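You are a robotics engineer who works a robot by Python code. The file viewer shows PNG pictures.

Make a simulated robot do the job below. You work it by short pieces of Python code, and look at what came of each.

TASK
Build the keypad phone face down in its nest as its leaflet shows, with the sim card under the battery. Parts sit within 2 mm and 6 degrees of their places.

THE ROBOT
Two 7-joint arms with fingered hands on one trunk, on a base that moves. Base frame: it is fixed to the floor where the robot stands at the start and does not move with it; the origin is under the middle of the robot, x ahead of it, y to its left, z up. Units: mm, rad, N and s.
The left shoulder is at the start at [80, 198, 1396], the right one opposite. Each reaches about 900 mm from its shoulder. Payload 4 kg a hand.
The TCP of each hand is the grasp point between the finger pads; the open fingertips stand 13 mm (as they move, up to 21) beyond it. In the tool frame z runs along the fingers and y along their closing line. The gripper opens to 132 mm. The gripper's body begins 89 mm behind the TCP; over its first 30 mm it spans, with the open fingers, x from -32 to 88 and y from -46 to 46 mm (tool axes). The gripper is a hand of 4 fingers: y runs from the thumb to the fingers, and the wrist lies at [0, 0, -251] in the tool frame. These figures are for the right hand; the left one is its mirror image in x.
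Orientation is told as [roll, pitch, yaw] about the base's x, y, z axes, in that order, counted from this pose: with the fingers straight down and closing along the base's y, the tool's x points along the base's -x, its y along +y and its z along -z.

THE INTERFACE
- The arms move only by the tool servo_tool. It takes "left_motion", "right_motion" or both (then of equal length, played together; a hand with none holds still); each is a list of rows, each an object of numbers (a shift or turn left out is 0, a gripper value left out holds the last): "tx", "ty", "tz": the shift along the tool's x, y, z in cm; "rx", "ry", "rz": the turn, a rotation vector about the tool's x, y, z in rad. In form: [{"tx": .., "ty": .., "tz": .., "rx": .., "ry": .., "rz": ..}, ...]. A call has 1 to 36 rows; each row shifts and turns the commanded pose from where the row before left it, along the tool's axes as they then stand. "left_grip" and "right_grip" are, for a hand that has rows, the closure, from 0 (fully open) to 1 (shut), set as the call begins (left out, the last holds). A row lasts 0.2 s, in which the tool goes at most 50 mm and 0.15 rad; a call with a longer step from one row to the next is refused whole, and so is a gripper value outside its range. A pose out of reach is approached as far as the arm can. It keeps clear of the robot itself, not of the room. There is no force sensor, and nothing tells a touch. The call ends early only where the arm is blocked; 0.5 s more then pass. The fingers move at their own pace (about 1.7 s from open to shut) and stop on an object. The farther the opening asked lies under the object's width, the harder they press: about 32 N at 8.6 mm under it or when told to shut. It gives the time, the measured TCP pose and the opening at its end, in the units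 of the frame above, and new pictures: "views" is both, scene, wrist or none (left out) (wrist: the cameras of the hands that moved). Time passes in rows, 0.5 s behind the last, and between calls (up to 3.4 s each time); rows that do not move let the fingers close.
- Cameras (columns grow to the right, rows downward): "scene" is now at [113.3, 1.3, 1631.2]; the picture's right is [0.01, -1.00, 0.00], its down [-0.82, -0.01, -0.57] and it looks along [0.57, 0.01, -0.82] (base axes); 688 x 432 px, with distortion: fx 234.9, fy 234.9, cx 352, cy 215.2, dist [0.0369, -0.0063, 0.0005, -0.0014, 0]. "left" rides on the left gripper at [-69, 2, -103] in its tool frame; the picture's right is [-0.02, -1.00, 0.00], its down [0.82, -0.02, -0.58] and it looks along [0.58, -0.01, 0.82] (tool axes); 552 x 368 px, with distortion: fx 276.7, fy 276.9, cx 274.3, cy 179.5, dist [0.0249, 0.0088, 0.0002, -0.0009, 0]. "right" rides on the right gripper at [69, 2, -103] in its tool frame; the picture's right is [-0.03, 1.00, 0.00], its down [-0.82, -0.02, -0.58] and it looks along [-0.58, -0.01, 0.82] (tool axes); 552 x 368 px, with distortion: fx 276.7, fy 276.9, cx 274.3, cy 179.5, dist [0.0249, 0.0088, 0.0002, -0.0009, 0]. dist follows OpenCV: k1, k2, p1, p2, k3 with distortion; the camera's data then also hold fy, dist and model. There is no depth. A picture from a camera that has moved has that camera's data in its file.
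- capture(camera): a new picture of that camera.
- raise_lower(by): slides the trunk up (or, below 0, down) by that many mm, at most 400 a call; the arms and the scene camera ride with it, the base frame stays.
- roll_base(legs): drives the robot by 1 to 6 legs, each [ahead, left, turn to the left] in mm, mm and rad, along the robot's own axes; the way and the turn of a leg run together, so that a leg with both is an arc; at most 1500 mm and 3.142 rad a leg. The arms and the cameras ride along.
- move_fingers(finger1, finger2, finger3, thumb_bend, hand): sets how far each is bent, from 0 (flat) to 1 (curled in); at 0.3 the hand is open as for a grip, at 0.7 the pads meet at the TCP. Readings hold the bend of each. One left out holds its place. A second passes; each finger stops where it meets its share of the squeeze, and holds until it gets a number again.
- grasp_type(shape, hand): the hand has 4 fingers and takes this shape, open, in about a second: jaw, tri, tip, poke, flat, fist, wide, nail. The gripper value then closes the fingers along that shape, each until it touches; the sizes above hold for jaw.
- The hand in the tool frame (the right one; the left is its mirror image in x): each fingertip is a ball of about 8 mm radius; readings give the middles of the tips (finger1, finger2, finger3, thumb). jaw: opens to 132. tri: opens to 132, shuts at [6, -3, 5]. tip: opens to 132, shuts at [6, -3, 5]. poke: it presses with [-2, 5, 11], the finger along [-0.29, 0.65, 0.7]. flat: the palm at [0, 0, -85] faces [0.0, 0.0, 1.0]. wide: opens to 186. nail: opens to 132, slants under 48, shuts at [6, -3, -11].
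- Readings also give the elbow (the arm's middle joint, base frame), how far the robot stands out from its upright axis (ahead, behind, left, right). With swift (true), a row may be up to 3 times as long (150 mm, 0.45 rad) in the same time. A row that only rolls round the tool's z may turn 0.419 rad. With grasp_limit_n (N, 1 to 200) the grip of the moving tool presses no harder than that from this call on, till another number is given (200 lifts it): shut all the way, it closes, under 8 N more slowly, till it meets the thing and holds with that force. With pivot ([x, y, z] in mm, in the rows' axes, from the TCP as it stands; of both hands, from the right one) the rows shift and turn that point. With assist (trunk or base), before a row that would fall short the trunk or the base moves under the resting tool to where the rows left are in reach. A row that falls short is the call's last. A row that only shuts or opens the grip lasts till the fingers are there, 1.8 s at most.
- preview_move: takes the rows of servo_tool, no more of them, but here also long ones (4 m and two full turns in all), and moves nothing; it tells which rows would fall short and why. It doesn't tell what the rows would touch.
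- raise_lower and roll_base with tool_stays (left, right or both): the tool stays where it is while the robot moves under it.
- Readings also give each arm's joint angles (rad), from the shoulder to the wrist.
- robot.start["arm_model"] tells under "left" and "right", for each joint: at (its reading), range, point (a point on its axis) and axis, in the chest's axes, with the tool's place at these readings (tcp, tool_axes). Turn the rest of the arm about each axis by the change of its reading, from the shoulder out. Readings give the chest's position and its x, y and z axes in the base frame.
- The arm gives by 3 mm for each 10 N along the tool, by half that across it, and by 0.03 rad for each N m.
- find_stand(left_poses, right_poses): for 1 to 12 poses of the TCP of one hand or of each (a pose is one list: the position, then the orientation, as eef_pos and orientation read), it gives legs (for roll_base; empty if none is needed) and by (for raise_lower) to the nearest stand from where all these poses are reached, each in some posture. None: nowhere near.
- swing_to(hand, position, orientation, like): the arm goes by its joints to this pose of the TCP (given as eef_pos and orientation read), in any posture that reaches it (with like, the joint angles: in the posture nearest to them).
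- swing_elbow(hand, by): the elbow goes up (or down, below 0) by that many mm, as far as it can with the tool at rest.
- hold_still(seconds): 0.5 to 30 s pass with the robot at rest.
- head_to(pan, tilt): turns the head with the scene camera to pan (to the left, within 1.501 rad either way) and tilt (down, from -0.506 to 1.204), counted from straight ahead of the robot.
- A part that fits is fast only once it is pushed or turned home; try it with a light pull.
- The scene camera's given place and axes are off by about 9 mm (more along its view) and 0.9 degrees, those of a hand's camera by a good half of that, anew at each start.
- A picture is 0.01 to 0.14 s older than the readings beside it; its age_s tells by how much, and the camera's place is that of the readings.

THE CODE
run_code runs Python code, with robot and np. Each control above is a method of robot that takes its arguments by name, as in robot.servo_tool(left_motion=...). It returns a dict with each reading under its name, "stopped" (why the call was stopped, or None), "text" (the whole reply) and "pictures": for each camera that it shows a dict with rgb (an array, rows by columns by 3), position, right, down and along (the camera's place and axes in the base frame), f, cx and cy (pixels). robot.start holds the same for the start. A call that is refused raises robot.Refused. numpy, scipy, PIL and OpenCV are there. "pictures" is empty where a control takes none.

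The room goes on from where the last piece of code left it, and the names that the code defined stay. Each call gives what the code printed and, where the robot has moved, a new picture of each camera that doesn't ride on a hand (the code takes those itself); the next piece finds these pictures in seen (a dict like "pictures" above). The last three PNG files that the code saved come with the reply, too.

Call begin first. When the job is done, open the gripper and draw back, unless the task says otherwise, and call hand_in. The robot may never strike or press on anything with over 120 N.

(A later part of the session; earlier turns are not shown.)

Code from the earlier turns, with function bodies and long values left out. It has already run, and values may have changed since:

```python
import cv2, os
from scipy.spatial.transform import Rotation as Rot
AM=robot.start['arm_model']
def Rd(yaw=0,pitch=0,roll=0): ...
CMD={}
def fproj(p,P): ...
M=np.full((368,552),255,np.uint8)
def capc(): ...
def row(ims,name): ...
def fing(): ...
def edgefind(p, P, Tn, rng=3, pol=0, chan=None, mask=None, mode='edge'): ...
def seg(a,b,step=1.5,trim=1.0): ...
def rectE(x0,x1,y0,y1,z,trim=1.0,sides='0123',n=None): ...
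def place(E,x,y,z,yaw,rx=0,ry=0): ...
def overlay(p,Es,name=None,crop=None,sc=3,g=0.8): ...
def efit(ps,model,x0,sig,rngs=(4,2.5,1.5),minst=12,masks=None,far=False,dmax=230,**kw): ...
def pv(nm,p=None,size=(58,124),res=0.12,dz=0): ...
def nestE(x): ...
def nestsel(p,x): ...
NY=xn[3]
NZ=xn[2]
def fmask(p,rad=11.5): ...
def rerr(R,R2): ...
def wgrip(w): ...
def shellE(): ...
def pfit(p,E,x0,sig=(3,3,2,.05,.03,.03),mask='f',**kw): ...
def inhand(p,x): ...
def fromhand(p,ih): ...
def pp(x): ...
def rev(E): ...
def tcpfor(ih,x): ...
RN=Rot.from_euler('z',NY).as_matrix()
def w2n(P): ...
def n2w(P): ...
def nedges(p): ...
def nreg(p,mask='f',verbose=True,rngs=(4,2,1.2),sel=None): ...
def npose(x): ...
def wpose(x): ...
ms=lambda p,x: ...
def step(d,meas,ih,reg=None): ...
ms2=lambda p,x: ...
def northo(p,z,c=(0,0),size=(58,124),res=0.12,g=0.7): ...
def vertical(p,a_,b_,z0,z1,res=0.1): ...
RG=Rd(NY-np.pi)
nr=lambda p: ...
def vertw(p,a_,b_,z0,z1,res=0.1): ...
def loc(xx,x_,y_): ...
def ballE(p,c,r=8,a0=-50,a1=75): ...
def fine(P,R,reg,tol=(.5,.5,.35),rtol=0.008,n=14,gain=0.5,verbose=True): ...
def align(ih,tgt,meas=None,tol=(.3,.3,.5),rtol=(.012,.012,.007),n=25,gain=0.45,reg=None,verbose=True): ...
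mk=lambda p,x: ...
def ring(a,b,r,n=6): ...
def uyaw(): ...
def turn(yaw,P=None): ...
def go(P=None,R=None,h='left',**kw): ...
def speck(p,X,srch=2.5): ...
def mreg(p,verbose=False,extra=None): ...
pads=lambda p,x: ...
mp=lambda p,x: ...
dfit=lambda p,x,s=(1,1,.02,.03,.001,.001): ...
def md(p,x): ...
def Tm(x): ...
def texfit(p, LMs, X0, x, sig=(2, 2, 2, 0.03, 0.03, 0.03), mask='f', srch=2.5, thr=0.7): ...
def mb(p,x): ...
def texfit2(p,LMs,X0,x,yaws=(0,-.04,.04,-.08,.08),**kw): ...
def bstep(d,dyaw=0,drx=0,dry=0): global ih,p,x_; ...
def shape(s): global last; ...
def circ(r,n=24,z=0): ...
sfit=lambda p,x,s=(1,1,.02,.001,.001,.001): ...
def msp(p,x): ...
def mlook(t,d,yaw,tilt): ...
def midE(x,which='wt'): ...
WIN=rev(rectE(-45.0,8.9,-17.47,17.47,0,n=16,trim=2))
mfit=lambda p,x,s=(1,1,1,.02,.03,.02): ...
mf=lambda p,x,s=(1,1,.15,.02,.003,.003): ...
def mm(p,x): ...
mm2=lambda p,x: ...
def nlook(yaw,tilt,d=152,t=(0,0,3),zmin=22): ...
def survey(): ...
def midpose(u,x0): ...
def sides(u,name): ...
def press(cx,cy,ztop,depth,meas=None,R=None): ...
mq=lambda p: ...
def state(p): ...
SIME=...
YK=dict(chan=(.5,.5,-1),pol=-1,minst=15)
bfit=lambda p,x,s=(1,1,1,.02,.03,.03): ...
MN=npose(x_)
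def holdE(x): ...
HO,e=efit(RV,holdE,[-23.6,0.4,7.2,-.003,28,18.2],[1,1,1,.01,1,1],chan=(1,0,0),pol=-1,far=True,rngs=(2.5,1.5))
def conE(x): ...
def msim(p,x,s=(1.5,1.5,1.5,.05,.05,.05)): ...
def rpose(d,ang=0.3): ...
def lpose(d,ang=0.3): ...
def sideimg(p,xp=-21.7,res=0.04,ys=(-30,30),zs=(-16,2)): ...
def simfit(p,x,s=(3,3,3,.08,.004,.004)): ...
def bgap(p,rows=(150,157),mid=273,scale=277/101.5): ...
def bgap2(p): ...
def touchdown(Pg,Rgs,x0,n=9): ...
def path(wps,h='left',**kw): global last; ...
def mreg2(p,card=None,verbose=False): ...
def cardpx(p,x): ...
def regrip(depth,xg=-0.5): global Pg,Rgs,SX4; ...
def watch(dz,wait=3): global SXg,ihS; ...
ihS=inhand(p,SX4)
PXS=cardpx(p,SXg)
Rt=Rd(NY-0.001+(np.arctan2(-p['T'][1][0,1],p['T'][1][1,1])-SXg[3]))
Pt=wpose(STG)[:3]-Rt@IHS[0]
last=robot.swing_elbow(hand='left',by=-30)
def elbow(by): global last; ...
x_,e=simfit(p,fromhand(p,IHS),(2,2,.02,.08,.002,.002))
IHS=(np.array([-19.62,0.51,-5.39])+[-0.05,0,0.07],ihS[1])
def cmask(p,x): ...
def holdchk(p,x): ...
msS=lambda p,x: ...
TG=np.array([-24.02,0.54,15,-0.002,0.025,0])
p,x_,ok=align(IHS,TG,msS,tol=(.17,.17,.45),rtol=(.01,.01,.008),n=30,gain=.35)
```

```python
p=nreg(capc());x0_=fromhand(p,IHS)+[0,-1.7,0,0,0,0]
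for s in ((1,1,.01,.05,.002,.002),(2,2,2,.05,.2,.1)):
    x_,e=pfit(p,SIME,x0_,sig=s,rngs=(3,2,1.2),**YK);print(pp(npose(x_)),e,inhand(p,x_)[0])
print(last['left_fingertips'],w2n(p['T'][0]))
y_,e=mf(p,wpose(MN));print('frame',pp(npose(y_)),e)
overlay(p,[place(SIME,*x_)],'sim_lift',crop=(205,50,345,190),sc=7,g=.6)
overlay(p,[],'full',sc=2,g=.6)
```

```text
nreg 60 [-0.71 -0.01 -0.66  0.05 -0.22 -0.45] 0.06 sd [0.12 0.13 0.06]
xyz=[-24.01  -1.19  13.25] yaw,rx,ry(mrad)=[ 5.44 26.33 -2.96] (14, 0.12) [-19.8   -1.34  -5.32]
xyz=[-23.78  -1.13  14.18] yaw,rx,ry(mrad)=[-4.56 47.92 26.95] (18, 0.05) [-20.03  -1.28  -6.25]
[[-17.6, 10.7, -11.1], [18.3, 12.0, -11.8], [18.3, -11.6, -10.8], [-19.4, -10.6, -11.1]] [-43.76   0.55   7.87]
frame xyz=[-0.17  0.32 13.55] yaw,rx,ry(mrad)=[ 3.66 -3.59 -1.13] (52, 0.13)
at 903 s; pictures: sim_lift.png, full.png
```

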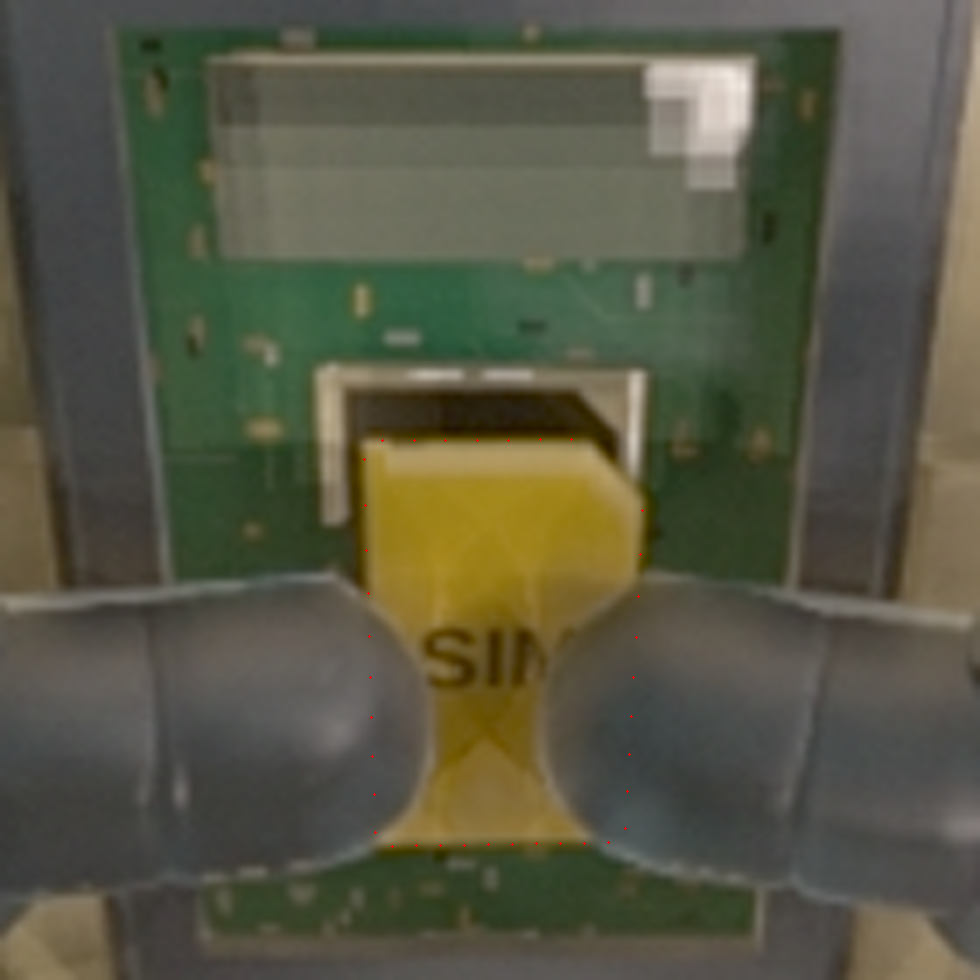

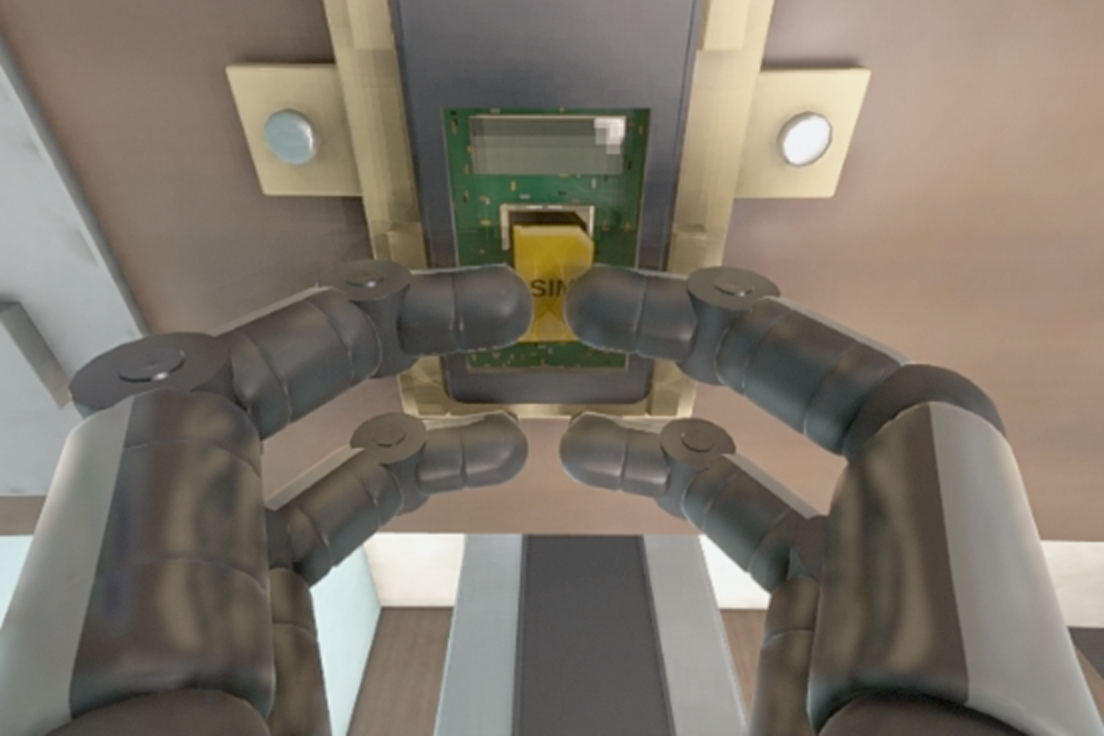

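```python
x_,e=pfit(p,SIME,x0_,sig=(1,1,.01,.05,.002,.002),rngs=(3,2,1.2),**YK);IHS=inhand(p,x_);IHS=(np.array([-19.72,-1.3,-5.32]),IHS[1])
msS=lambda p,x:pfit(p,SIME,x,sig=(1,1,.01,.03,.002,.002),rngs=(4,2,1.2),**YK)[0]
go(CMD['left'][0]+[0,0,2.6],step=1.5,wait=2,quiet=True)
TG=np.array([-24.1,3.3,15.5,0.0,0.025,0])
p,x_,ok=align(IHS,TG,msS,tol=(.3,.6,.4),rtol=(.01,.01,.012),n=16,gain=.4)
print(ok,holdchk(p,x_),inhand(p,x_)[0],last['left_fingertips'])
overlay(p,[holdE(HO),place(SIME,*x_)],'sim_lift',crop=(205,50,345,190),sc=7,g=.6)
```

```text
al 0 xyz=[-24.35  -2.09  15.7 ] yaw,rx,ry(mrad)=[16.19 27.28 -2.4 ] cmdz 10.8 tcpz 10.3
  al 1 xyz=[-23.58   2.19  15.67] yaw,rx,ry(mrad)=[ 5.33 27.51 -1.18] cmdz 10.8 tcpz 10.3
  al 2 xyz=[-23.71   3.1   15.28] yaw,rx,ry(mrad)=[ 4.65 26.18 -0.17] cmdz 10.8 tcpz 9.9
  al 3 xyz=[-23.83   3.5   16.29] yaw,rx,ry(mrad)=[ 3.33 26.21 -0.47] cmdz 10.9 tcpz 10.9
  al 4 xyz=[-23.95   4.01  15.74] yaw,rx,ry(mrad)=[ 1.49 27.91 -0.44] cmdz 10.5 tcpz 10.4
  al 5 xyz=[-23.97   4.    15.73] yaw,rx,ry(mrad)=[ 1.8  28.08 -0.3 ] cmdz 10.4 tcpz 10.4
  al 6 xyz=[-24.03   3.7   16.22] yaw,rx,ry(mrad)=[ 0.67 28.44 -0.45] cmdz 10.3 tcpz 10.9
  al 7 xyz=[-24.1    3.65  16.17] yaw,rx,ry(mrad)=[ 2.75 28.42 -0.3 ] cmdz 10.1 tcpz 10.8
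  al 8 xyz=[-24.09   2.31  15.62] yaw,rx,ry(mrad)=[ 2.41 27.47 -0.15] cmdz 9.8 tcpz 10.3
  al 9 xyz=[-24.09   2.4   15.67] yaw,rx,ry(mrad)=[-0.03 27.41 -0.22] cmdz 9.8 tcpz 10.3
  al 10 xyz=[-24.1    2.95  15.17] yaw,rx,ry(mrad)=[ 6.17 27.16  0.95] cmdz 9.8 tcpz 9.9
  al 11 xyz=[-24.1    2.99  15.16] yaw,rx,ry(mrad)=[ 3.99 27.4   0.84] cmdz 9.8 tcpz 9.8
True (array([-24.48,   0.4 ,  -0.01]), (15, 0.13)) [-19.86  -1.41  -5.32] [[-17.6, 10.7, -11.1], [18.3, 12.0, -11.8], [18.3, -11.6, -10.8], [-19.4, -10.6, -11.1]]
at 910 s; pictures: scene, sim_lift.png
```

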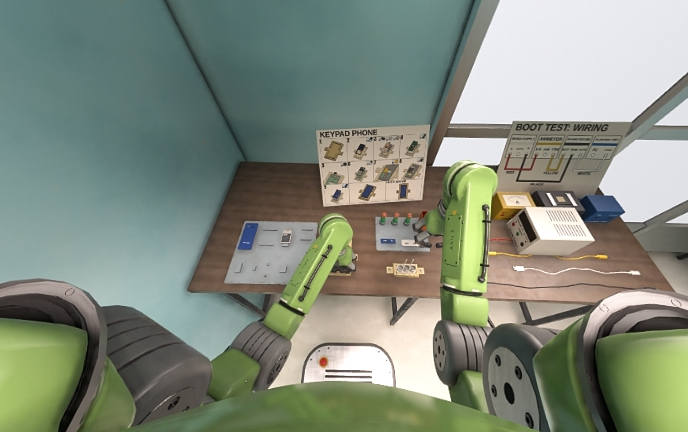

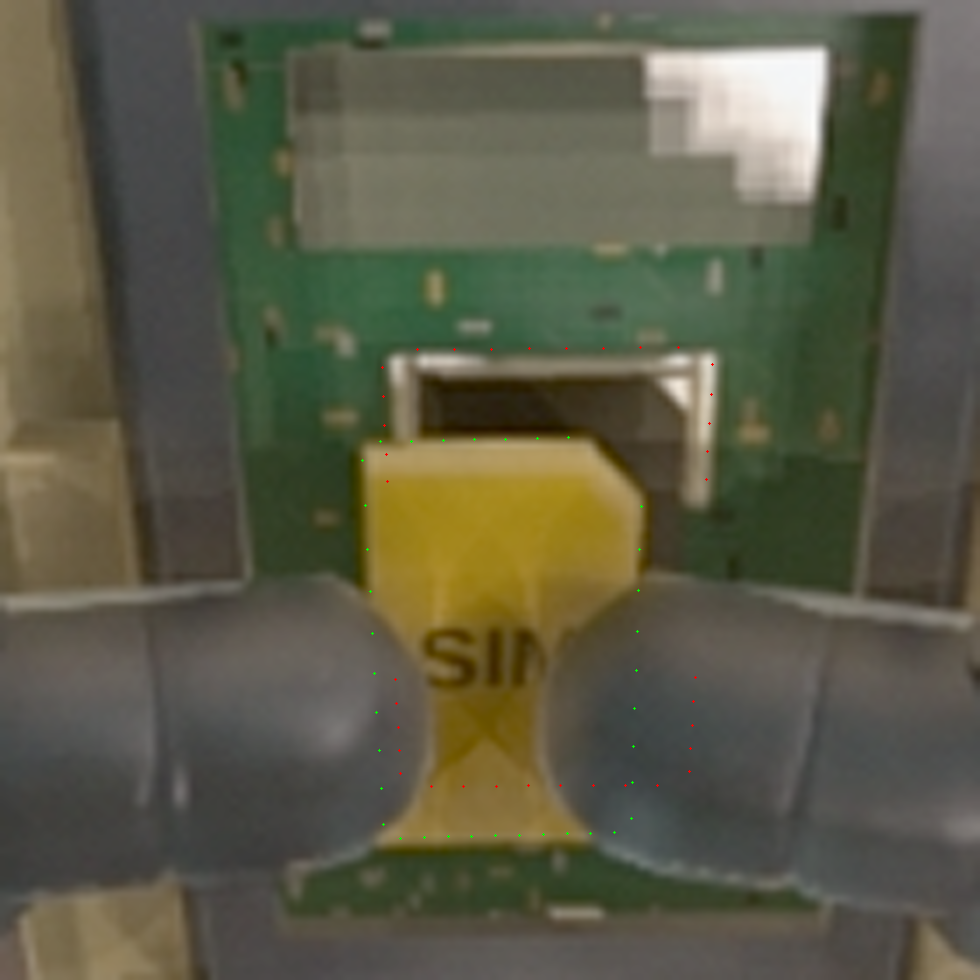

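```python
go(grip=wgrip(10),wait=6,quiet=True)
p=nreg(capc());print(last['left_fingertips'],w2n(p['T'][0]))
overlay(p,[holdE(HO+[-.4,-.15,0,0,0,0])],'sim_lift',crop=(205,50,345,190),sc=7,g=.6)
```

```text
nreg 60 [-0.17 -1.11 -0.77 -0.59 -0.48 -0.5 ] 0.07 sd [0.12 0.13 0.06]
[[-18.3, 13.8, -12.0], [17.8, 13.0, -11.0], [18.1, -13.6, -11.3], [-18.4, -13.4, -11.4]] [-43.9    5.07   9.91]
at 911 s; pictures: scene, sim_lift.png
```

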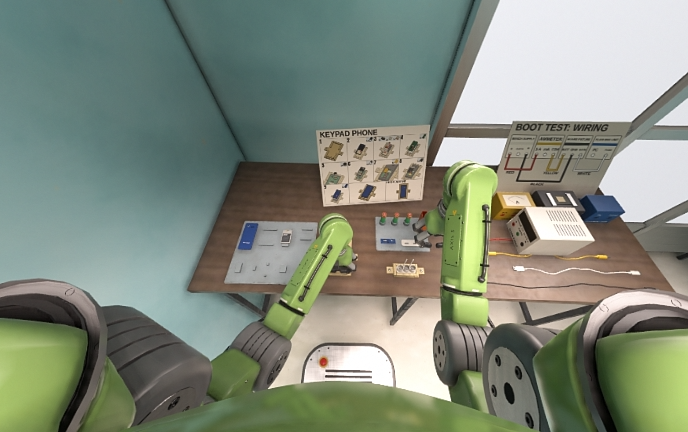

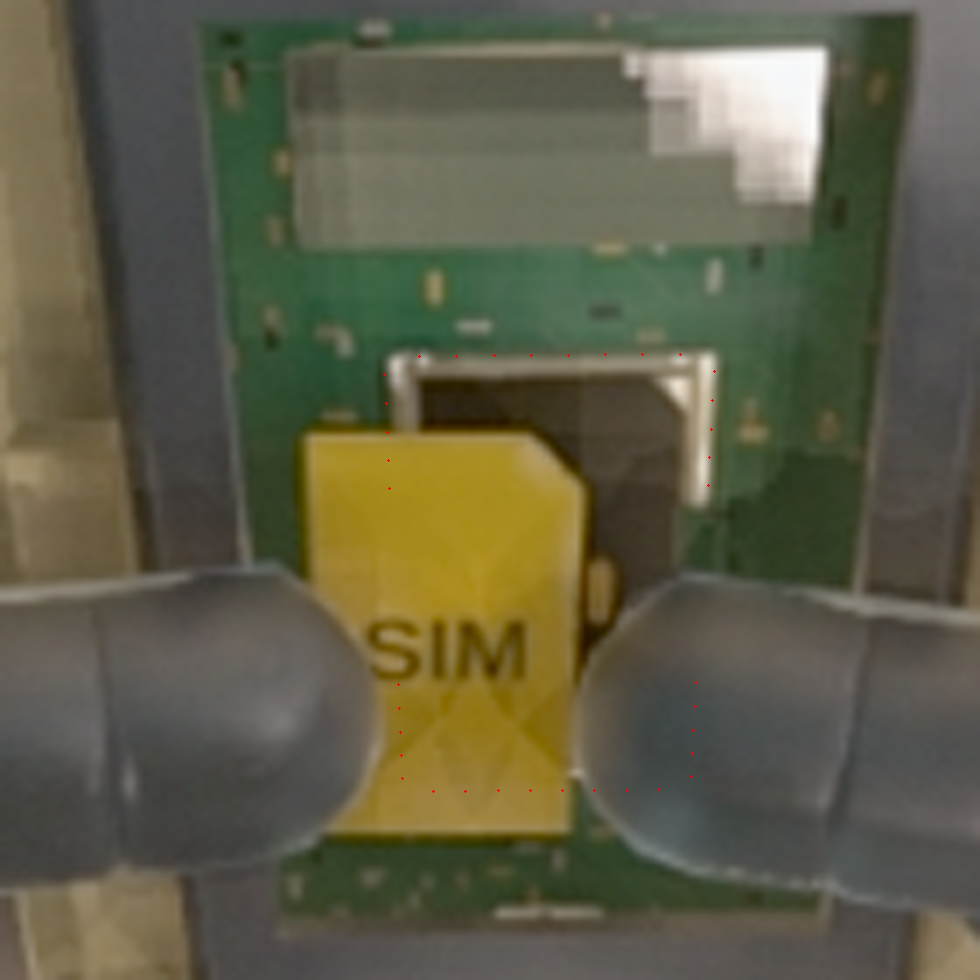

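```python
x_,e=pfit(p,SIME,fromhand(p,IHS)+[0.2,3.3,0,0,0,0],sig=(1,1,.01,.03,.002,.002),rngs=(4,2,1.2),**YK);print(pp(npose(x_)),e);IHS=inhand(p,x_);print(IHS[0])
d_=np.array([-24.4,0.3,15.2])-npose(x_)[:3]
go(CMD['left'][0]+RN@np.r_[d_[:2],0],wait=1,quiet=True)
ims=[]
for i in range(4):
    p=nreg(capc(),verbose=False);x_,e=pfit(p,SIME,fromhand(p,IHS),sig=(1,1,.01,.03,.002,.002),rngs=(4,2,1.2),**YK)
    print(last['clock'],pp(npose(x_)),e,inhand(p,x_)[0],cardpx(p,x_))
    ims.append(overlay(p,[place(SIME,*x_)],crop=(225,80,325,190),sc=4,g=.6))
    if i<3: go(wait=8,quiet=True)
row(ims,'sim_lift')
```

```text
xyz=[-23.91   6.37  15.22] yaw,rx,ry(mrad)=[-30.06  27.36   2.08] (23, 0.1)
[-19.93   2.    -5.31]
912.1 xyz=[-24.89  -0.37  14.84] yaw,rx,ry(mrad)=[-32.44  28.1    2.27] (23, 0.11) [-19.95   1.67  -5.31] [111.51 168.72 249.37 288.5 ]
914.0 xyz=[-24.7   -0.11  14.94] yaw,rx,ry(mrad)=[-31.12  27.49   1.86] (23, 0.11) [-19.97   1.76  -5.31] [111.49 168.66 249.07 288.27]
916.0 xyz=[-25.1   -0.89  14.94] yaw,rx,ry(mrad)=[-36.    27.38   2.14] (22, 0.23) [-19.58   0.97  -5.32] [112.52 170.15 251.28 290.45]
code130:8: RuntimeWarning: Mean of empty slice.
  for sel in (SIME[:,0]>12.4,SIME[:,0]<-12.4): out.append(q[ok&sel,1].mean())
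code130:9: RuntimeWarning: Mean of empty slice.
  for sel in (SIME[:,1]>7.4,SIME[:,1]<-7.4): out.append(q[ok&sel&(SIME[:,0]>3),0].mean())
918.3 xyz=[-24.73   0.25  14.94] yaw,rx,ry(mrad)=[-29.2   27.49   0.76] (1, 0.0) [-19.93   2.13  -5.31] [   nan    nan    nan 286.98]
at 918 s; pictures: scene, sim_lift.png
```

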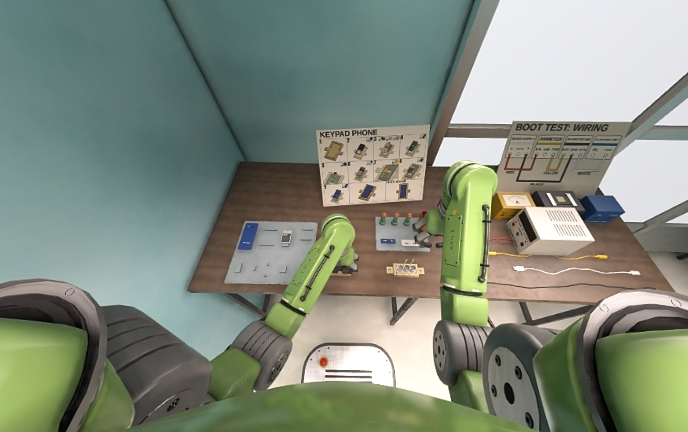

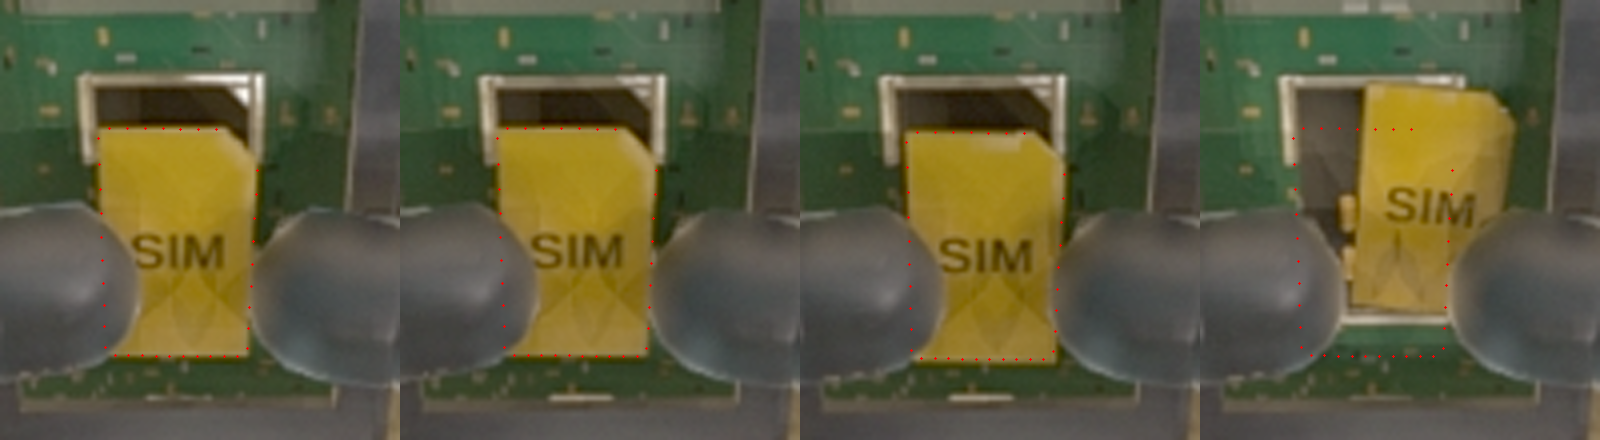

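```python
go(CMD['left'][0]+[5,0,42],step=12,quiet=True);shape('wide')
def simviews(t=(-24,0,7)):
    return [nlook(0,-0.1,140,t),nlook(-np.pi/2,0.15,140,t),nlook(-np.pi,0.2,140,t),nlook(-np.pi,0.55,140,t)]
V=simviews()
xs_,e=efit(V,lambda x:place(SIME,*x),wpose([-24.2,-6,7.5,-.07,-.05,0]),(2,2,1,.05,.1,.1),rngs=(4,3,2,1.2),masks=M,**YK);print(pp(npose(xs_)),e)
h_,e=efit(V,holdE,HO+[-.4,-.15,0,0,0,0],(1,1,.001,.03,.001,.001),rngs=(2,1.5,1.2),masks=[cv2.bitwise_and(M,cmask(q_,xs_)|(255-fmask(q_,9.5))) for q_ in V],pol=-1,minst=10);print(h_,e)
row([northo(q_,7,(-22,0),(38,44),0.1) for q_ in V],'map2')
```

```text
nreg 105 [-0.12  0.34 -0.03  0.42  0.76 -0.24] 0.05 sd [0.12 0.11 0.07]
nreg 108 [ 0.18 -0.93 -0.22 -1.78 -0.04  3.01] 0.04 sd [0.15 0.1  0.11]
nreg 178 [-0.17  0.14  0.34  0.73  1.25 -1.07] 0.1 sd [0.1  0.13 0.09]
nreg 144 [-0.14  0.5  -0.66  0.38  1.76  0.26] 0.1 sd [0.15 0.15 0.07]
xyz=[-23.62  -5.51   7.54] yaw,rx,ry(mrad)=[-100.1    15.13    4.07] (141, 0.11)
[-24.1    0.1    6.61  -0.    28.64  18.67] (94, 0.17)
at 929 s; pictures: scene, map2.png
```

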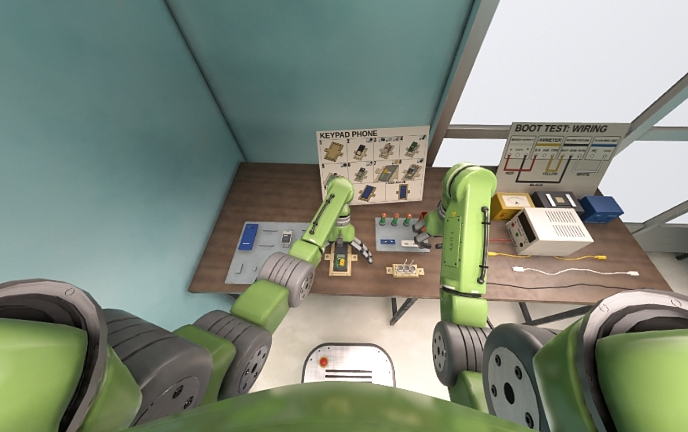

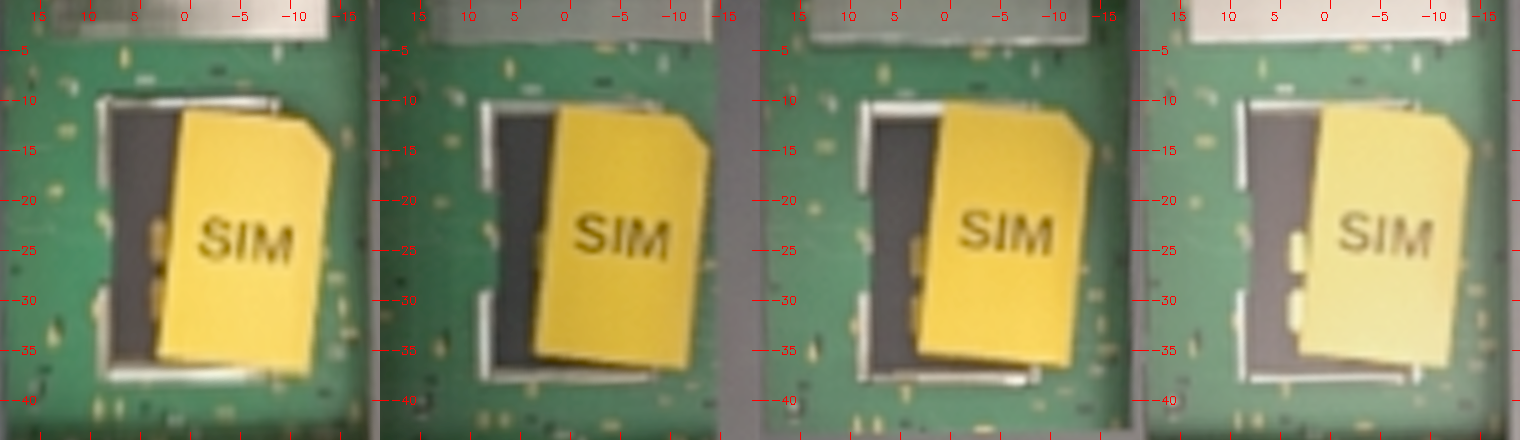

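```python
CX=npose(xs_);HC=np.array([-24.1,0.1])
go(n2w([-26,0,65]),RG,quiet=True);shape('poke');go(wait=3,quiet=True);fing();print(last['text'][:100])
p=nreg(capc(),M)
tp_=np.array([p['T'][0]+p['T'][1]@np.array(t) for t in last['left_fingertips']])
overlay(p,[tp_,[p['T'][0]+p['T'][1]@np.array([2,5,11.])]],'full',sc=2,g=.6)
```

```text
poke 0.3 [0.81, 0.8, 0.81, 0.31] [[-18.0, 10.7, -33.3], [18.3, 11.1, -32.1], [17.9, -11.4, -32.8], [0.1, 0.0, 5.1]]
clock: 933.1
left_eef_pos: [558.1, -126.7, 923.9]
left_orientation: [-0.004, 0.003, 2.843]
left_widt
nreg 130 [ 0.68 -0.69 -0.62 -0.11  0.09  1.26] 0.06 sd [0.15 0.17 0.13]
at 933 s; pictures: scene, full.png
```

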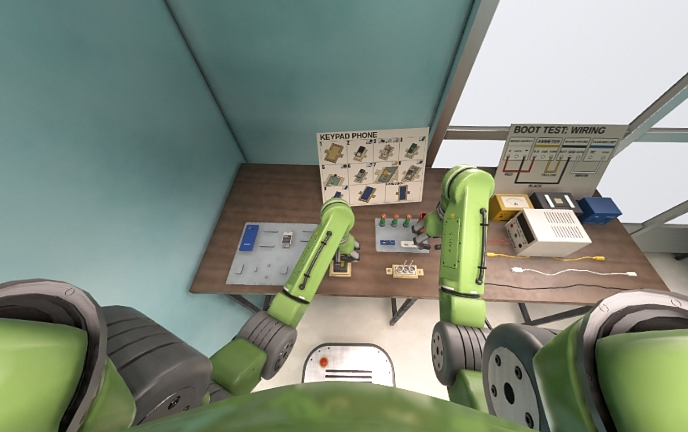

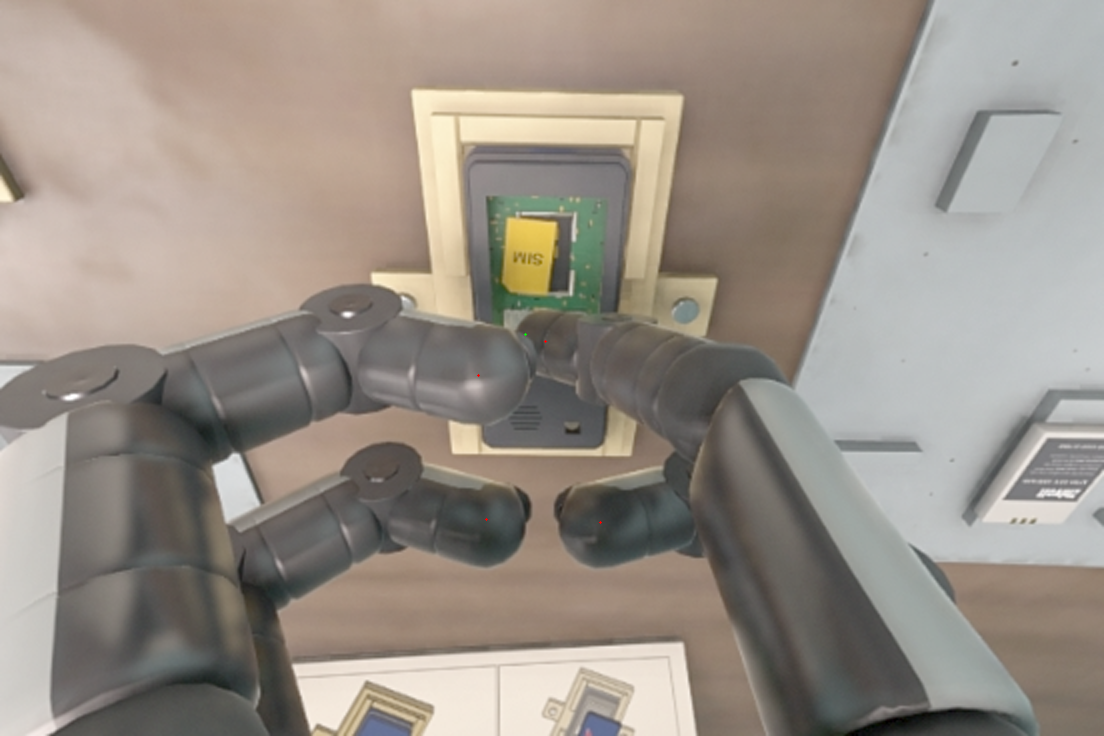

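```python
def pmask():
    m=np.full((368,552),255,np.uint8)
    cv2.fillPoly(m,[np.array([[0,172],[80,166],[148,148],[152,136],[200,136],[204,150],[250,155],[262,150],[312,150],[392,170],[404,188],[480,280],[525,368],[0,368]])],0)
    m[:3]=0;m[:,:3]=0;m[:,-3:]=0;return m
MP=pmask();nrp=lambda p:nreg(p,MP,verbose=False)
go(n2w([20,0,36]),RG,step=12,wait=2,quiet=True)
p=fine(n2w([20,0,31]),RG,nrp,tol=(1,1,.7),rtol=.006,n=6);print(p['sd'])
z0=CMD['left'][0][2]-(p['T'][0][2]-NZ)
for zc in np.arange(30,23.4,-.5):
    go(np.r_[CMD['left'][0][:2],z0+zc],wait=1,quiet=True);p=nrp(capc());z=w2n(p['T'][0])
    print(zc,z,last['left_fingertips'][3],Rot.from_matrix(p['T'][1]@RG.T).as_rotvec()*1000)
    if z[2]-zc>1.5: break
pT=p
go(CMD['left'][0]+[0,0,8],step=4,wait=1,quiet=True)
overlay(pT,[pT['nE']],'full',sc=2,g=.6)
```

```text
fine 0 [ 1.92 -0.9  -5.67] [-4.52  1.73  3.59]
  fine 1 [-0.89  0.93  1.16] [-7.48  1.42  2.51]
  fine 2 [-0.68  0.45  0.89] [ 2.14 -0.9   2.34]
  fine 3 [-0.56  0.22  0.07] [2.75 0.06 2.85]
[0.15 0.13 0.08]
30.0 [20.39  0.24 30.33] [0.1, 0.0, 5.1] [-2.8  -1.63 -2.89]
29.5 [19.22  0.28 28.92] [0.1, 0.0, 5.1] [-1.75 -0.87 -2.56]
29.0 [20.33 -0.06 28.7 ] [0.1, 0.0, 5.1] [-3.36 -1.72 -2.76]
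28.5 [20.23 -0.02 28.68] [0.1, 0.0, 5.1] [-3.32 -1.57 -2.86]
28.0 [20.31 -0.4  28.43] [-1.0, -0.4, 5.2] [-3.2  -1.82 -2.96]
27.5 [20.29 -0.44 28.42] [-1.0, -0.4, 5.2] [-3.17 -1.82 -3.1 ]
27.0 [19.98  0.03 27.95] [0.4, 0.7, 5.0] [-0.89 -2.68 -2.68]
26.5 [20.73 -0.43 27.93] [0.4, 0.7, 5.0] [-3.24 -1.74 -2.49]
26.0 [20.76 -0.13 28.23] [0.4, 0.7, 5.0] [-4.13 -2.13 -2.93]
at 943 s; pictures: scene, full.png
```

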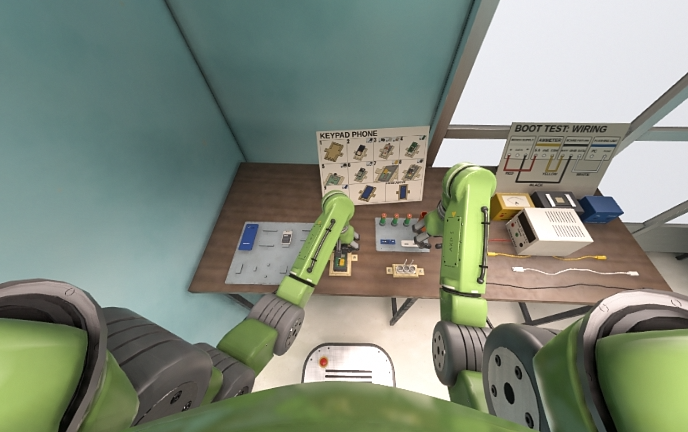

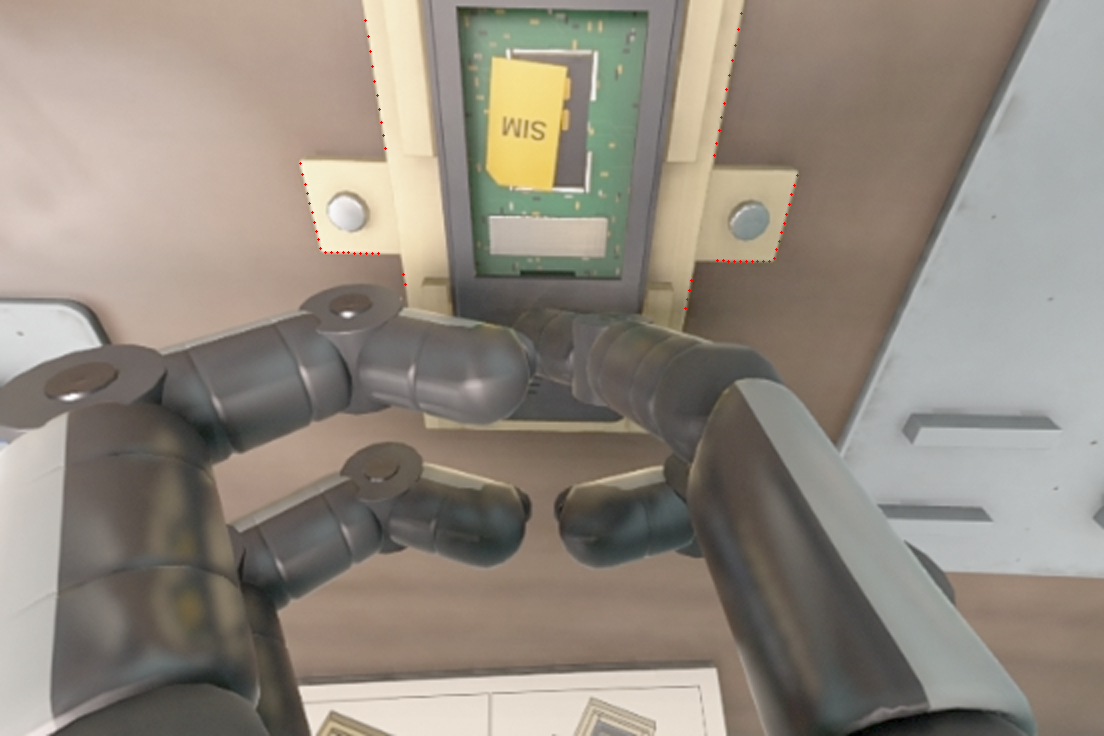

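```python
TIP=np.array([-0.4,0.7,-14.7])
def ctrack(p,c,s=(2,2,.3,.08,.05,.02)):
    best=None
    for d in ([0,0],[0,1.5],[-1.2,0],[0,3]):
        x0=wpose(c+np.r_[d,0,0,0,0]);x_,e=pfit(p,SIME,x0,sig=s,mask=MP,rngs=(3,2,1.2),**YK)
        if best is None or e[0]-30*e[1]>best[1][0]-30*best[1][1]+.5: best=(x_,e)
    return npose(best[0]),best[1]
PIMS=[]
def pstep(d,wait=1,show=True):
    global CX,p
    go(CMD['left'][0]+RN@np.array(d,float),wait=wait,step=0.8,quiet=True);p=nrp(capc());CX,e=ctrack(p,CX)
    print('cmd',w2n(CMD['left'][0])+TIP,'tip',w2n(p['T'][0])+TIP,'card',pp(CX),e)
    PIMS.append(overlay(p,[place(SIME,*wpose(CX))],crop=(228,105,328,190),sc=4,g=.7))
go(n2w([-23.3,-2.5,22]-TIP),RG,step=15,wait=1,quiet=True)
go(n2w([-23.3,-2.5,12]-TIP),RG,step=5,wait=1,quiet=True)
p=fine(n2w([-23.3,-2.5,10]-TIP),RG,nrp,tol=(.6,.6,.6),rtol=.008,n=8);print(p['sd'])
for i in range(8):
    pstep([0,0,-.6])
    if (w2n(p['T'][0])+TIP)[2]<7.7: break
row(PIMS[-3:],'map2')
```

```text
fine 0 [ 1.29 -0.22 -2.74] [-2.92  0.29  2.98]
  fine 1 [-0.35  0.49 -0.44] [-2.61  1.3   2.09]
[0.12 0.14 0.1 ]
cmd [-22.65  -2.61   8.66] tip [-24.12  -3.41   8.85] card xyz=[-22.97  -5.09   7.59] yaw,rx,ry(mrad)=[-100.77    6.75    6.8 ] (15, 0.05)
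cmd [-22.65  -2.61   8.06] tip [-23.32  -2.29   7.99] card xyz=[-22.86  -4.9    7.65] yaw,rx,ry(mrad)=[-81.57 -21.05   8.92] (16, 0.07)
cmd [-22.65  -2.61   7.46] tip [-23.42  -2.64   7.25] card xyz=[-23.02  -5.27   7.64] yaw,rx,ry(mrad)=[-94.58 -57.72   8.65] (15, 0.03)
at 948 s; pictures: scene, map2.png
```

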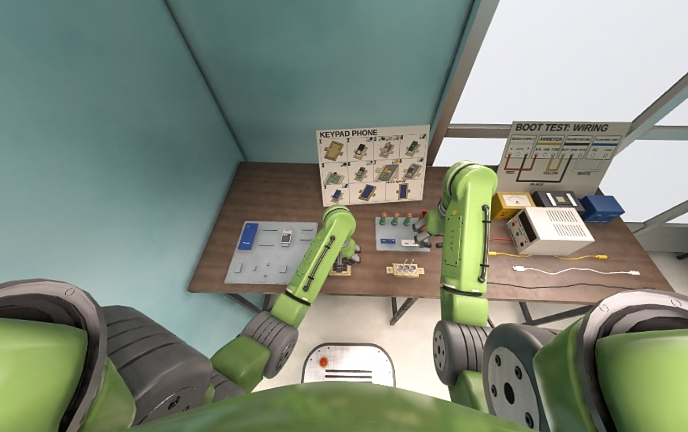

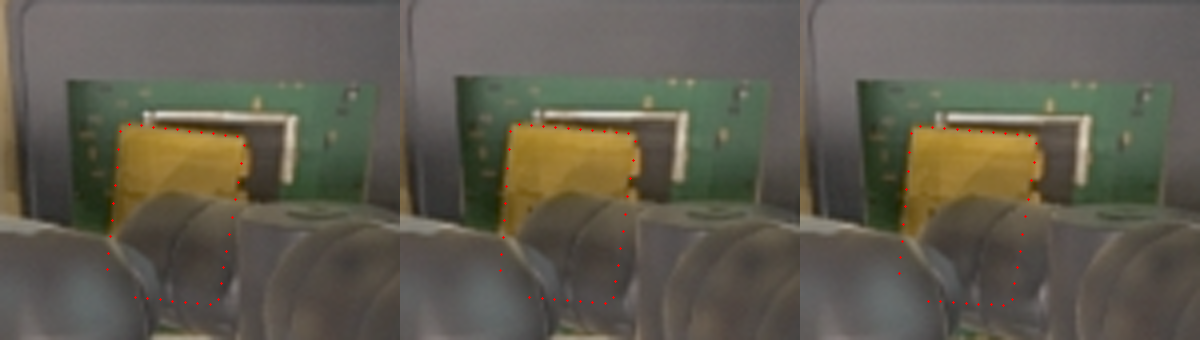

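```python
PIMS=[]
pstep([0,0,-.5])
pstep([-.8,0.3,0])
pstep([-.6,0.6,0])
row(PIMS[-4:],'map2')
```

```text
cmd [-22.65  -2.61   6.96] tip [-23.59  -2.04   7.37] card xyz=[-22.88  -5.41   7.68] yaw,rx,ry(mrad)=[-104.46  -74.67   11.37] (15, 0.05)
cmd [-23.45  -2.31   6.96] tip [-24.56  -2.1    7.17] card xyz=[-23.26  -5.38   7.7 ] yaw,rx,ry(mrad)=[-106.6   -93.07   12.73] (15, 0.05)
cmd [-24.05  -1.71   6.96] tip [-25.27  -1.1    7.4 ] card xyz=[-23.04  -5.53   7.7 ] yaw,rx,ry(mrad)=[-124.77  -92.89   12.76] (15, 0.03)
at 952 s; pictures: scene, map2.png
```

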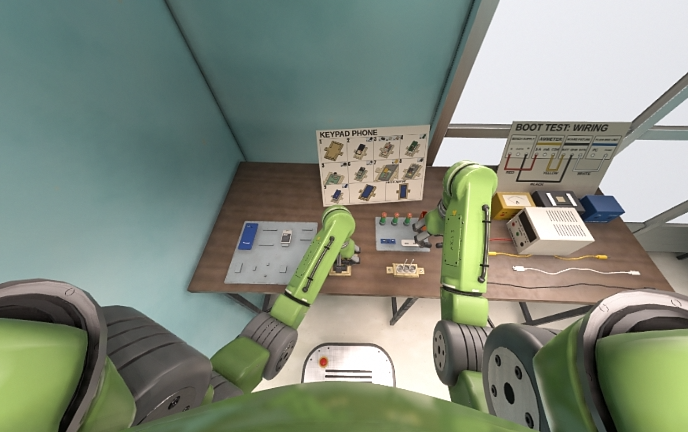

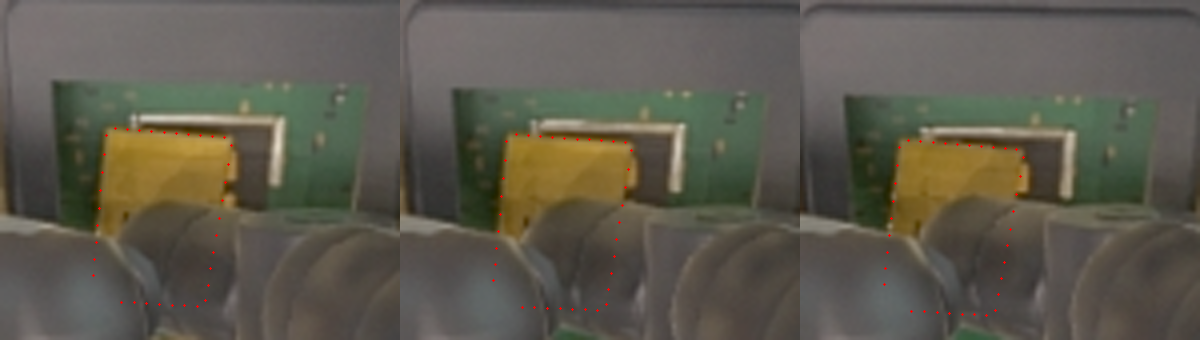

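```python
PIMS=[];CX[4]=0;CX[2]=7.54;CX[5]=0
ctrack.__defaults__=((2,2,.02,.08,.003,.003),)
pstep([0,0,-.8])
pstep([-.6,0.6,0])
pstep([-.4,0.8,0])
row(PIMS[-4:],'map2');print(last['left_fingertips'])
```

```text
cmd [-24.05  -1.71   6.16] tip [-25.24  -1.12   7.09] card xyz=[-22.8   -5.49   7.54] yaw,rx,ry(mrad)=[-85.63  -0.24   0.03] (15, 0.13)
cmd [-24.65  -1.11   6.16] tip [-26.3   -0.16   6.61] card xyz=[-23.04  -5.28   7.54] yaw,rx,ry(mrad)=[-91.14  -0.36   0.07] (14, 0.11)
cmd [-25.05  -0.31   6.16] tip [-26.48   0.23   6.5 ] card xyz=[-22.94  -5.36   7.54] yaw,rx,ry(mrad)=[-84.68  -0.47   0.11] (14, 0.08)
[[-18.0, 10.7, -33.3], [18.3, 11.1, -32.1], [17.9, -11.4, -32.8], [0.4, 0.0, 6.1]]
at 956 s; pictures: scene, map2.png
```

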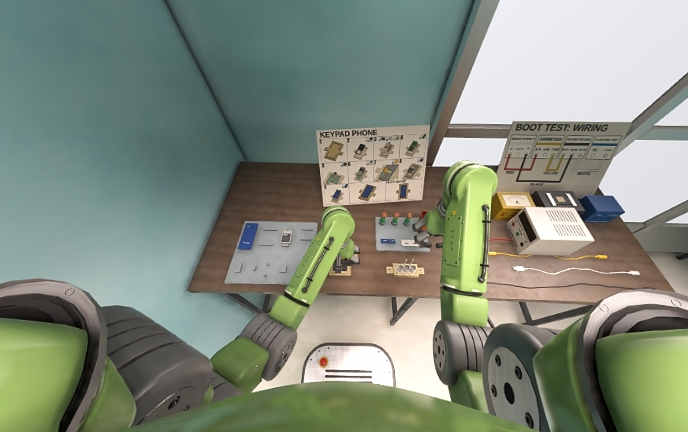

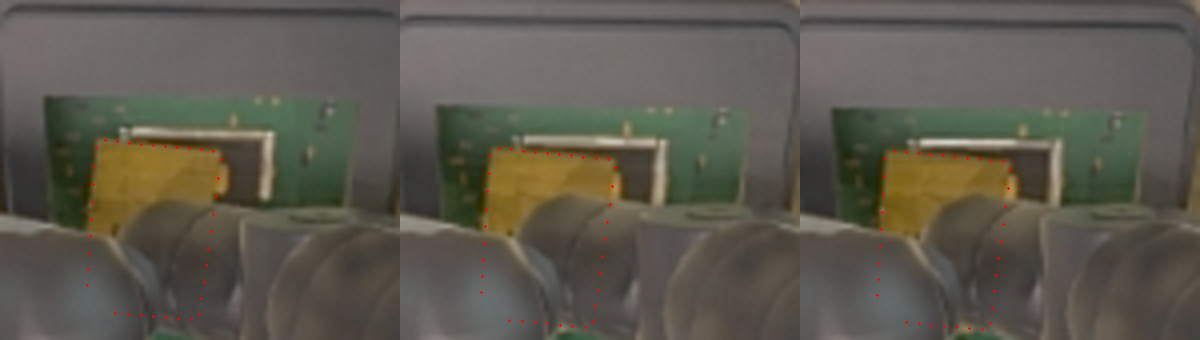

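```python
go(CMD['left'][0]+[0,0,6],step=3,quiet=True)
go(n2w([0,0,70]),RG,step=15,wait=1,quiet=True)
p=nreg(capc(),MP);x_,e=pfit(p,SIME,wpose([-23.6,-5.5,7.54,-.1,0,0]),sig=(2,2,.02,.08,.003,.003),mask=MP,**YK);print(pp(npose(x_)),e)
shape('jaw');go(wait=2,quiet=True);fing();pJ=capc()
last=robot.move_fingers(hand='left',finger2=0.85,finger3=0.85,thumb_bend=0.85);go(wait=3,quiet=True);fing()
p=capc()
row([overlay(q_,[[q_['T'][0]+q_['T'][1]@np.array(t) for t in q_['tips']]],sc=2,g=.6) for q_ in(pJ,)],'map2')
overlay(p,[[p['T'][0]+p['T'][1]@np.array(t) for t in p['tips']]],'full',sc=2,g=.6)
```

```text
nreg 112 [ 0.15 -0.03 -0.11  0.06  1.13 -0.06] 0.07 sd [0.15 0.17 0.11]
xyz=[-22.62  -5.64   7.54] yaw,rx,ry(mrad)=[-125.97    0.06   -0.32] (35, 0.16)
jaw 130.4 [0.3, 0.3, 0.3, 0.31] [[-18.6, 74.3, 5.4], [18.3, 72.7, 4.8], [17.8, -73.4, 4.9], [-17.9, -73.3, 5.1]]
fingers 112.5 [0.3, 0.37, 0.37, 0.33] [[-18.6, 74.3, 5.4], [18.2, 59.5, 11.1], [17.9, -61.2, 10.1], [-18.8, -54.7, 12.0]]
at 962 s; pictures: scene, map2.png, full.png
```

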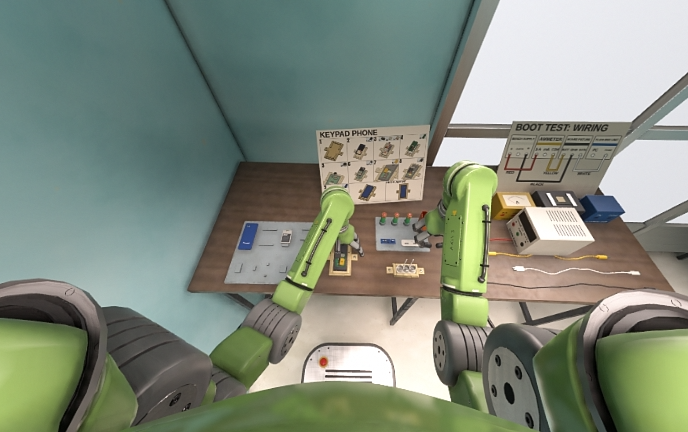

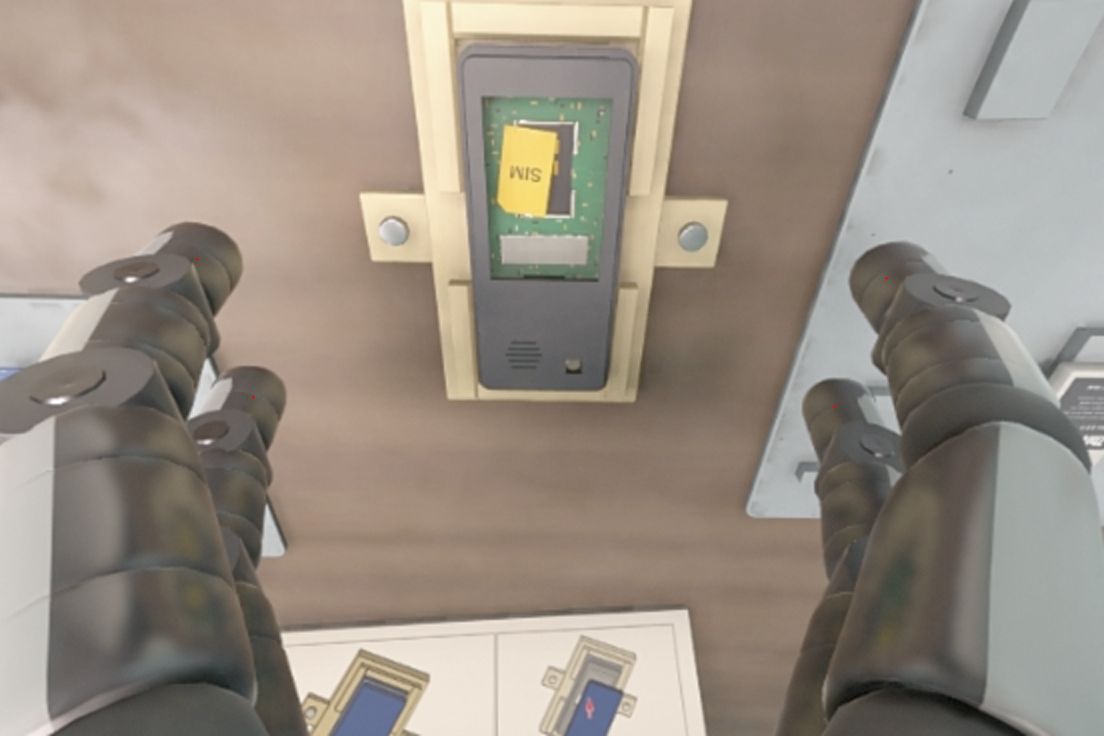

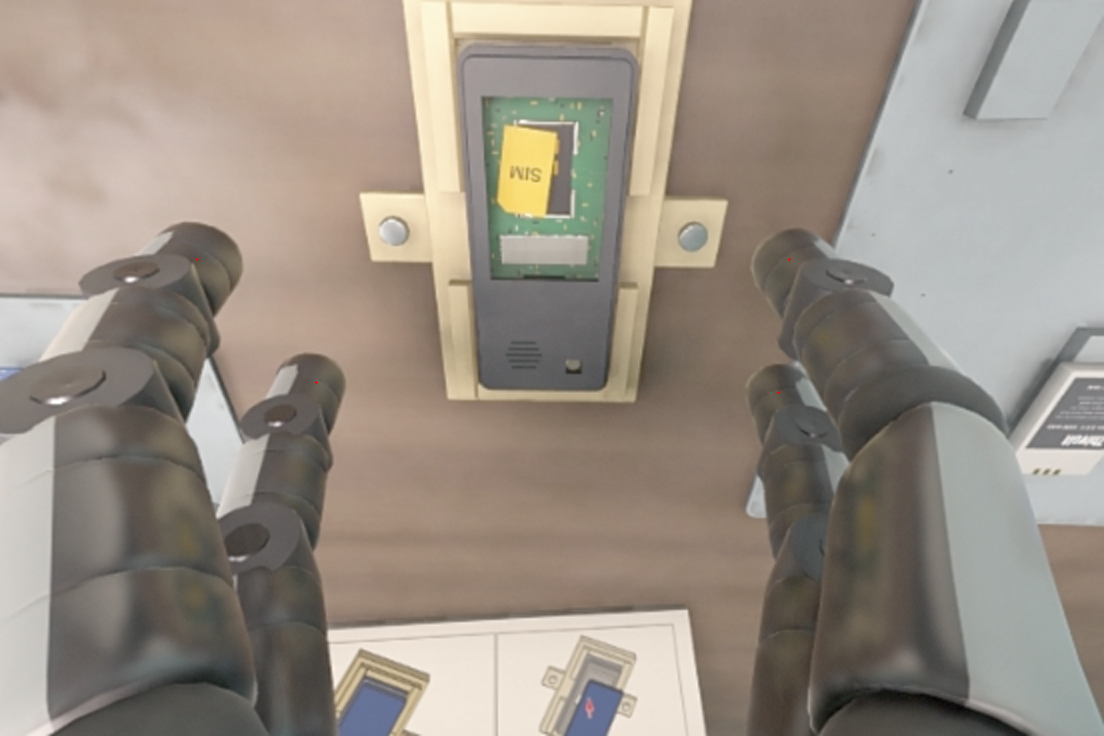

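```python
go(lim=20,wait=1,quiet=True)
last=robot.move_fingers(hand='left',finger2=0.8,finger3=0.8,thumb_bend=0.8);go(wait=5,quiet=True);fing()
p=capc()
overlay(p,[[p['T'][0]+p['T'][1]@np.array(t) for t in p['tips']]],'full',sc=2,g=.6)
```

```text
fingers 49.0 [0.3, 0.71, 0.72, 0.85] [[-18.6, 74.3, 5.4], [17.6, 5.5, 3.1], [18.0, -4.3, 3.3], [-17.7, 13.3, -14.7]]
at 966 s; pictures: scene, full.png
```

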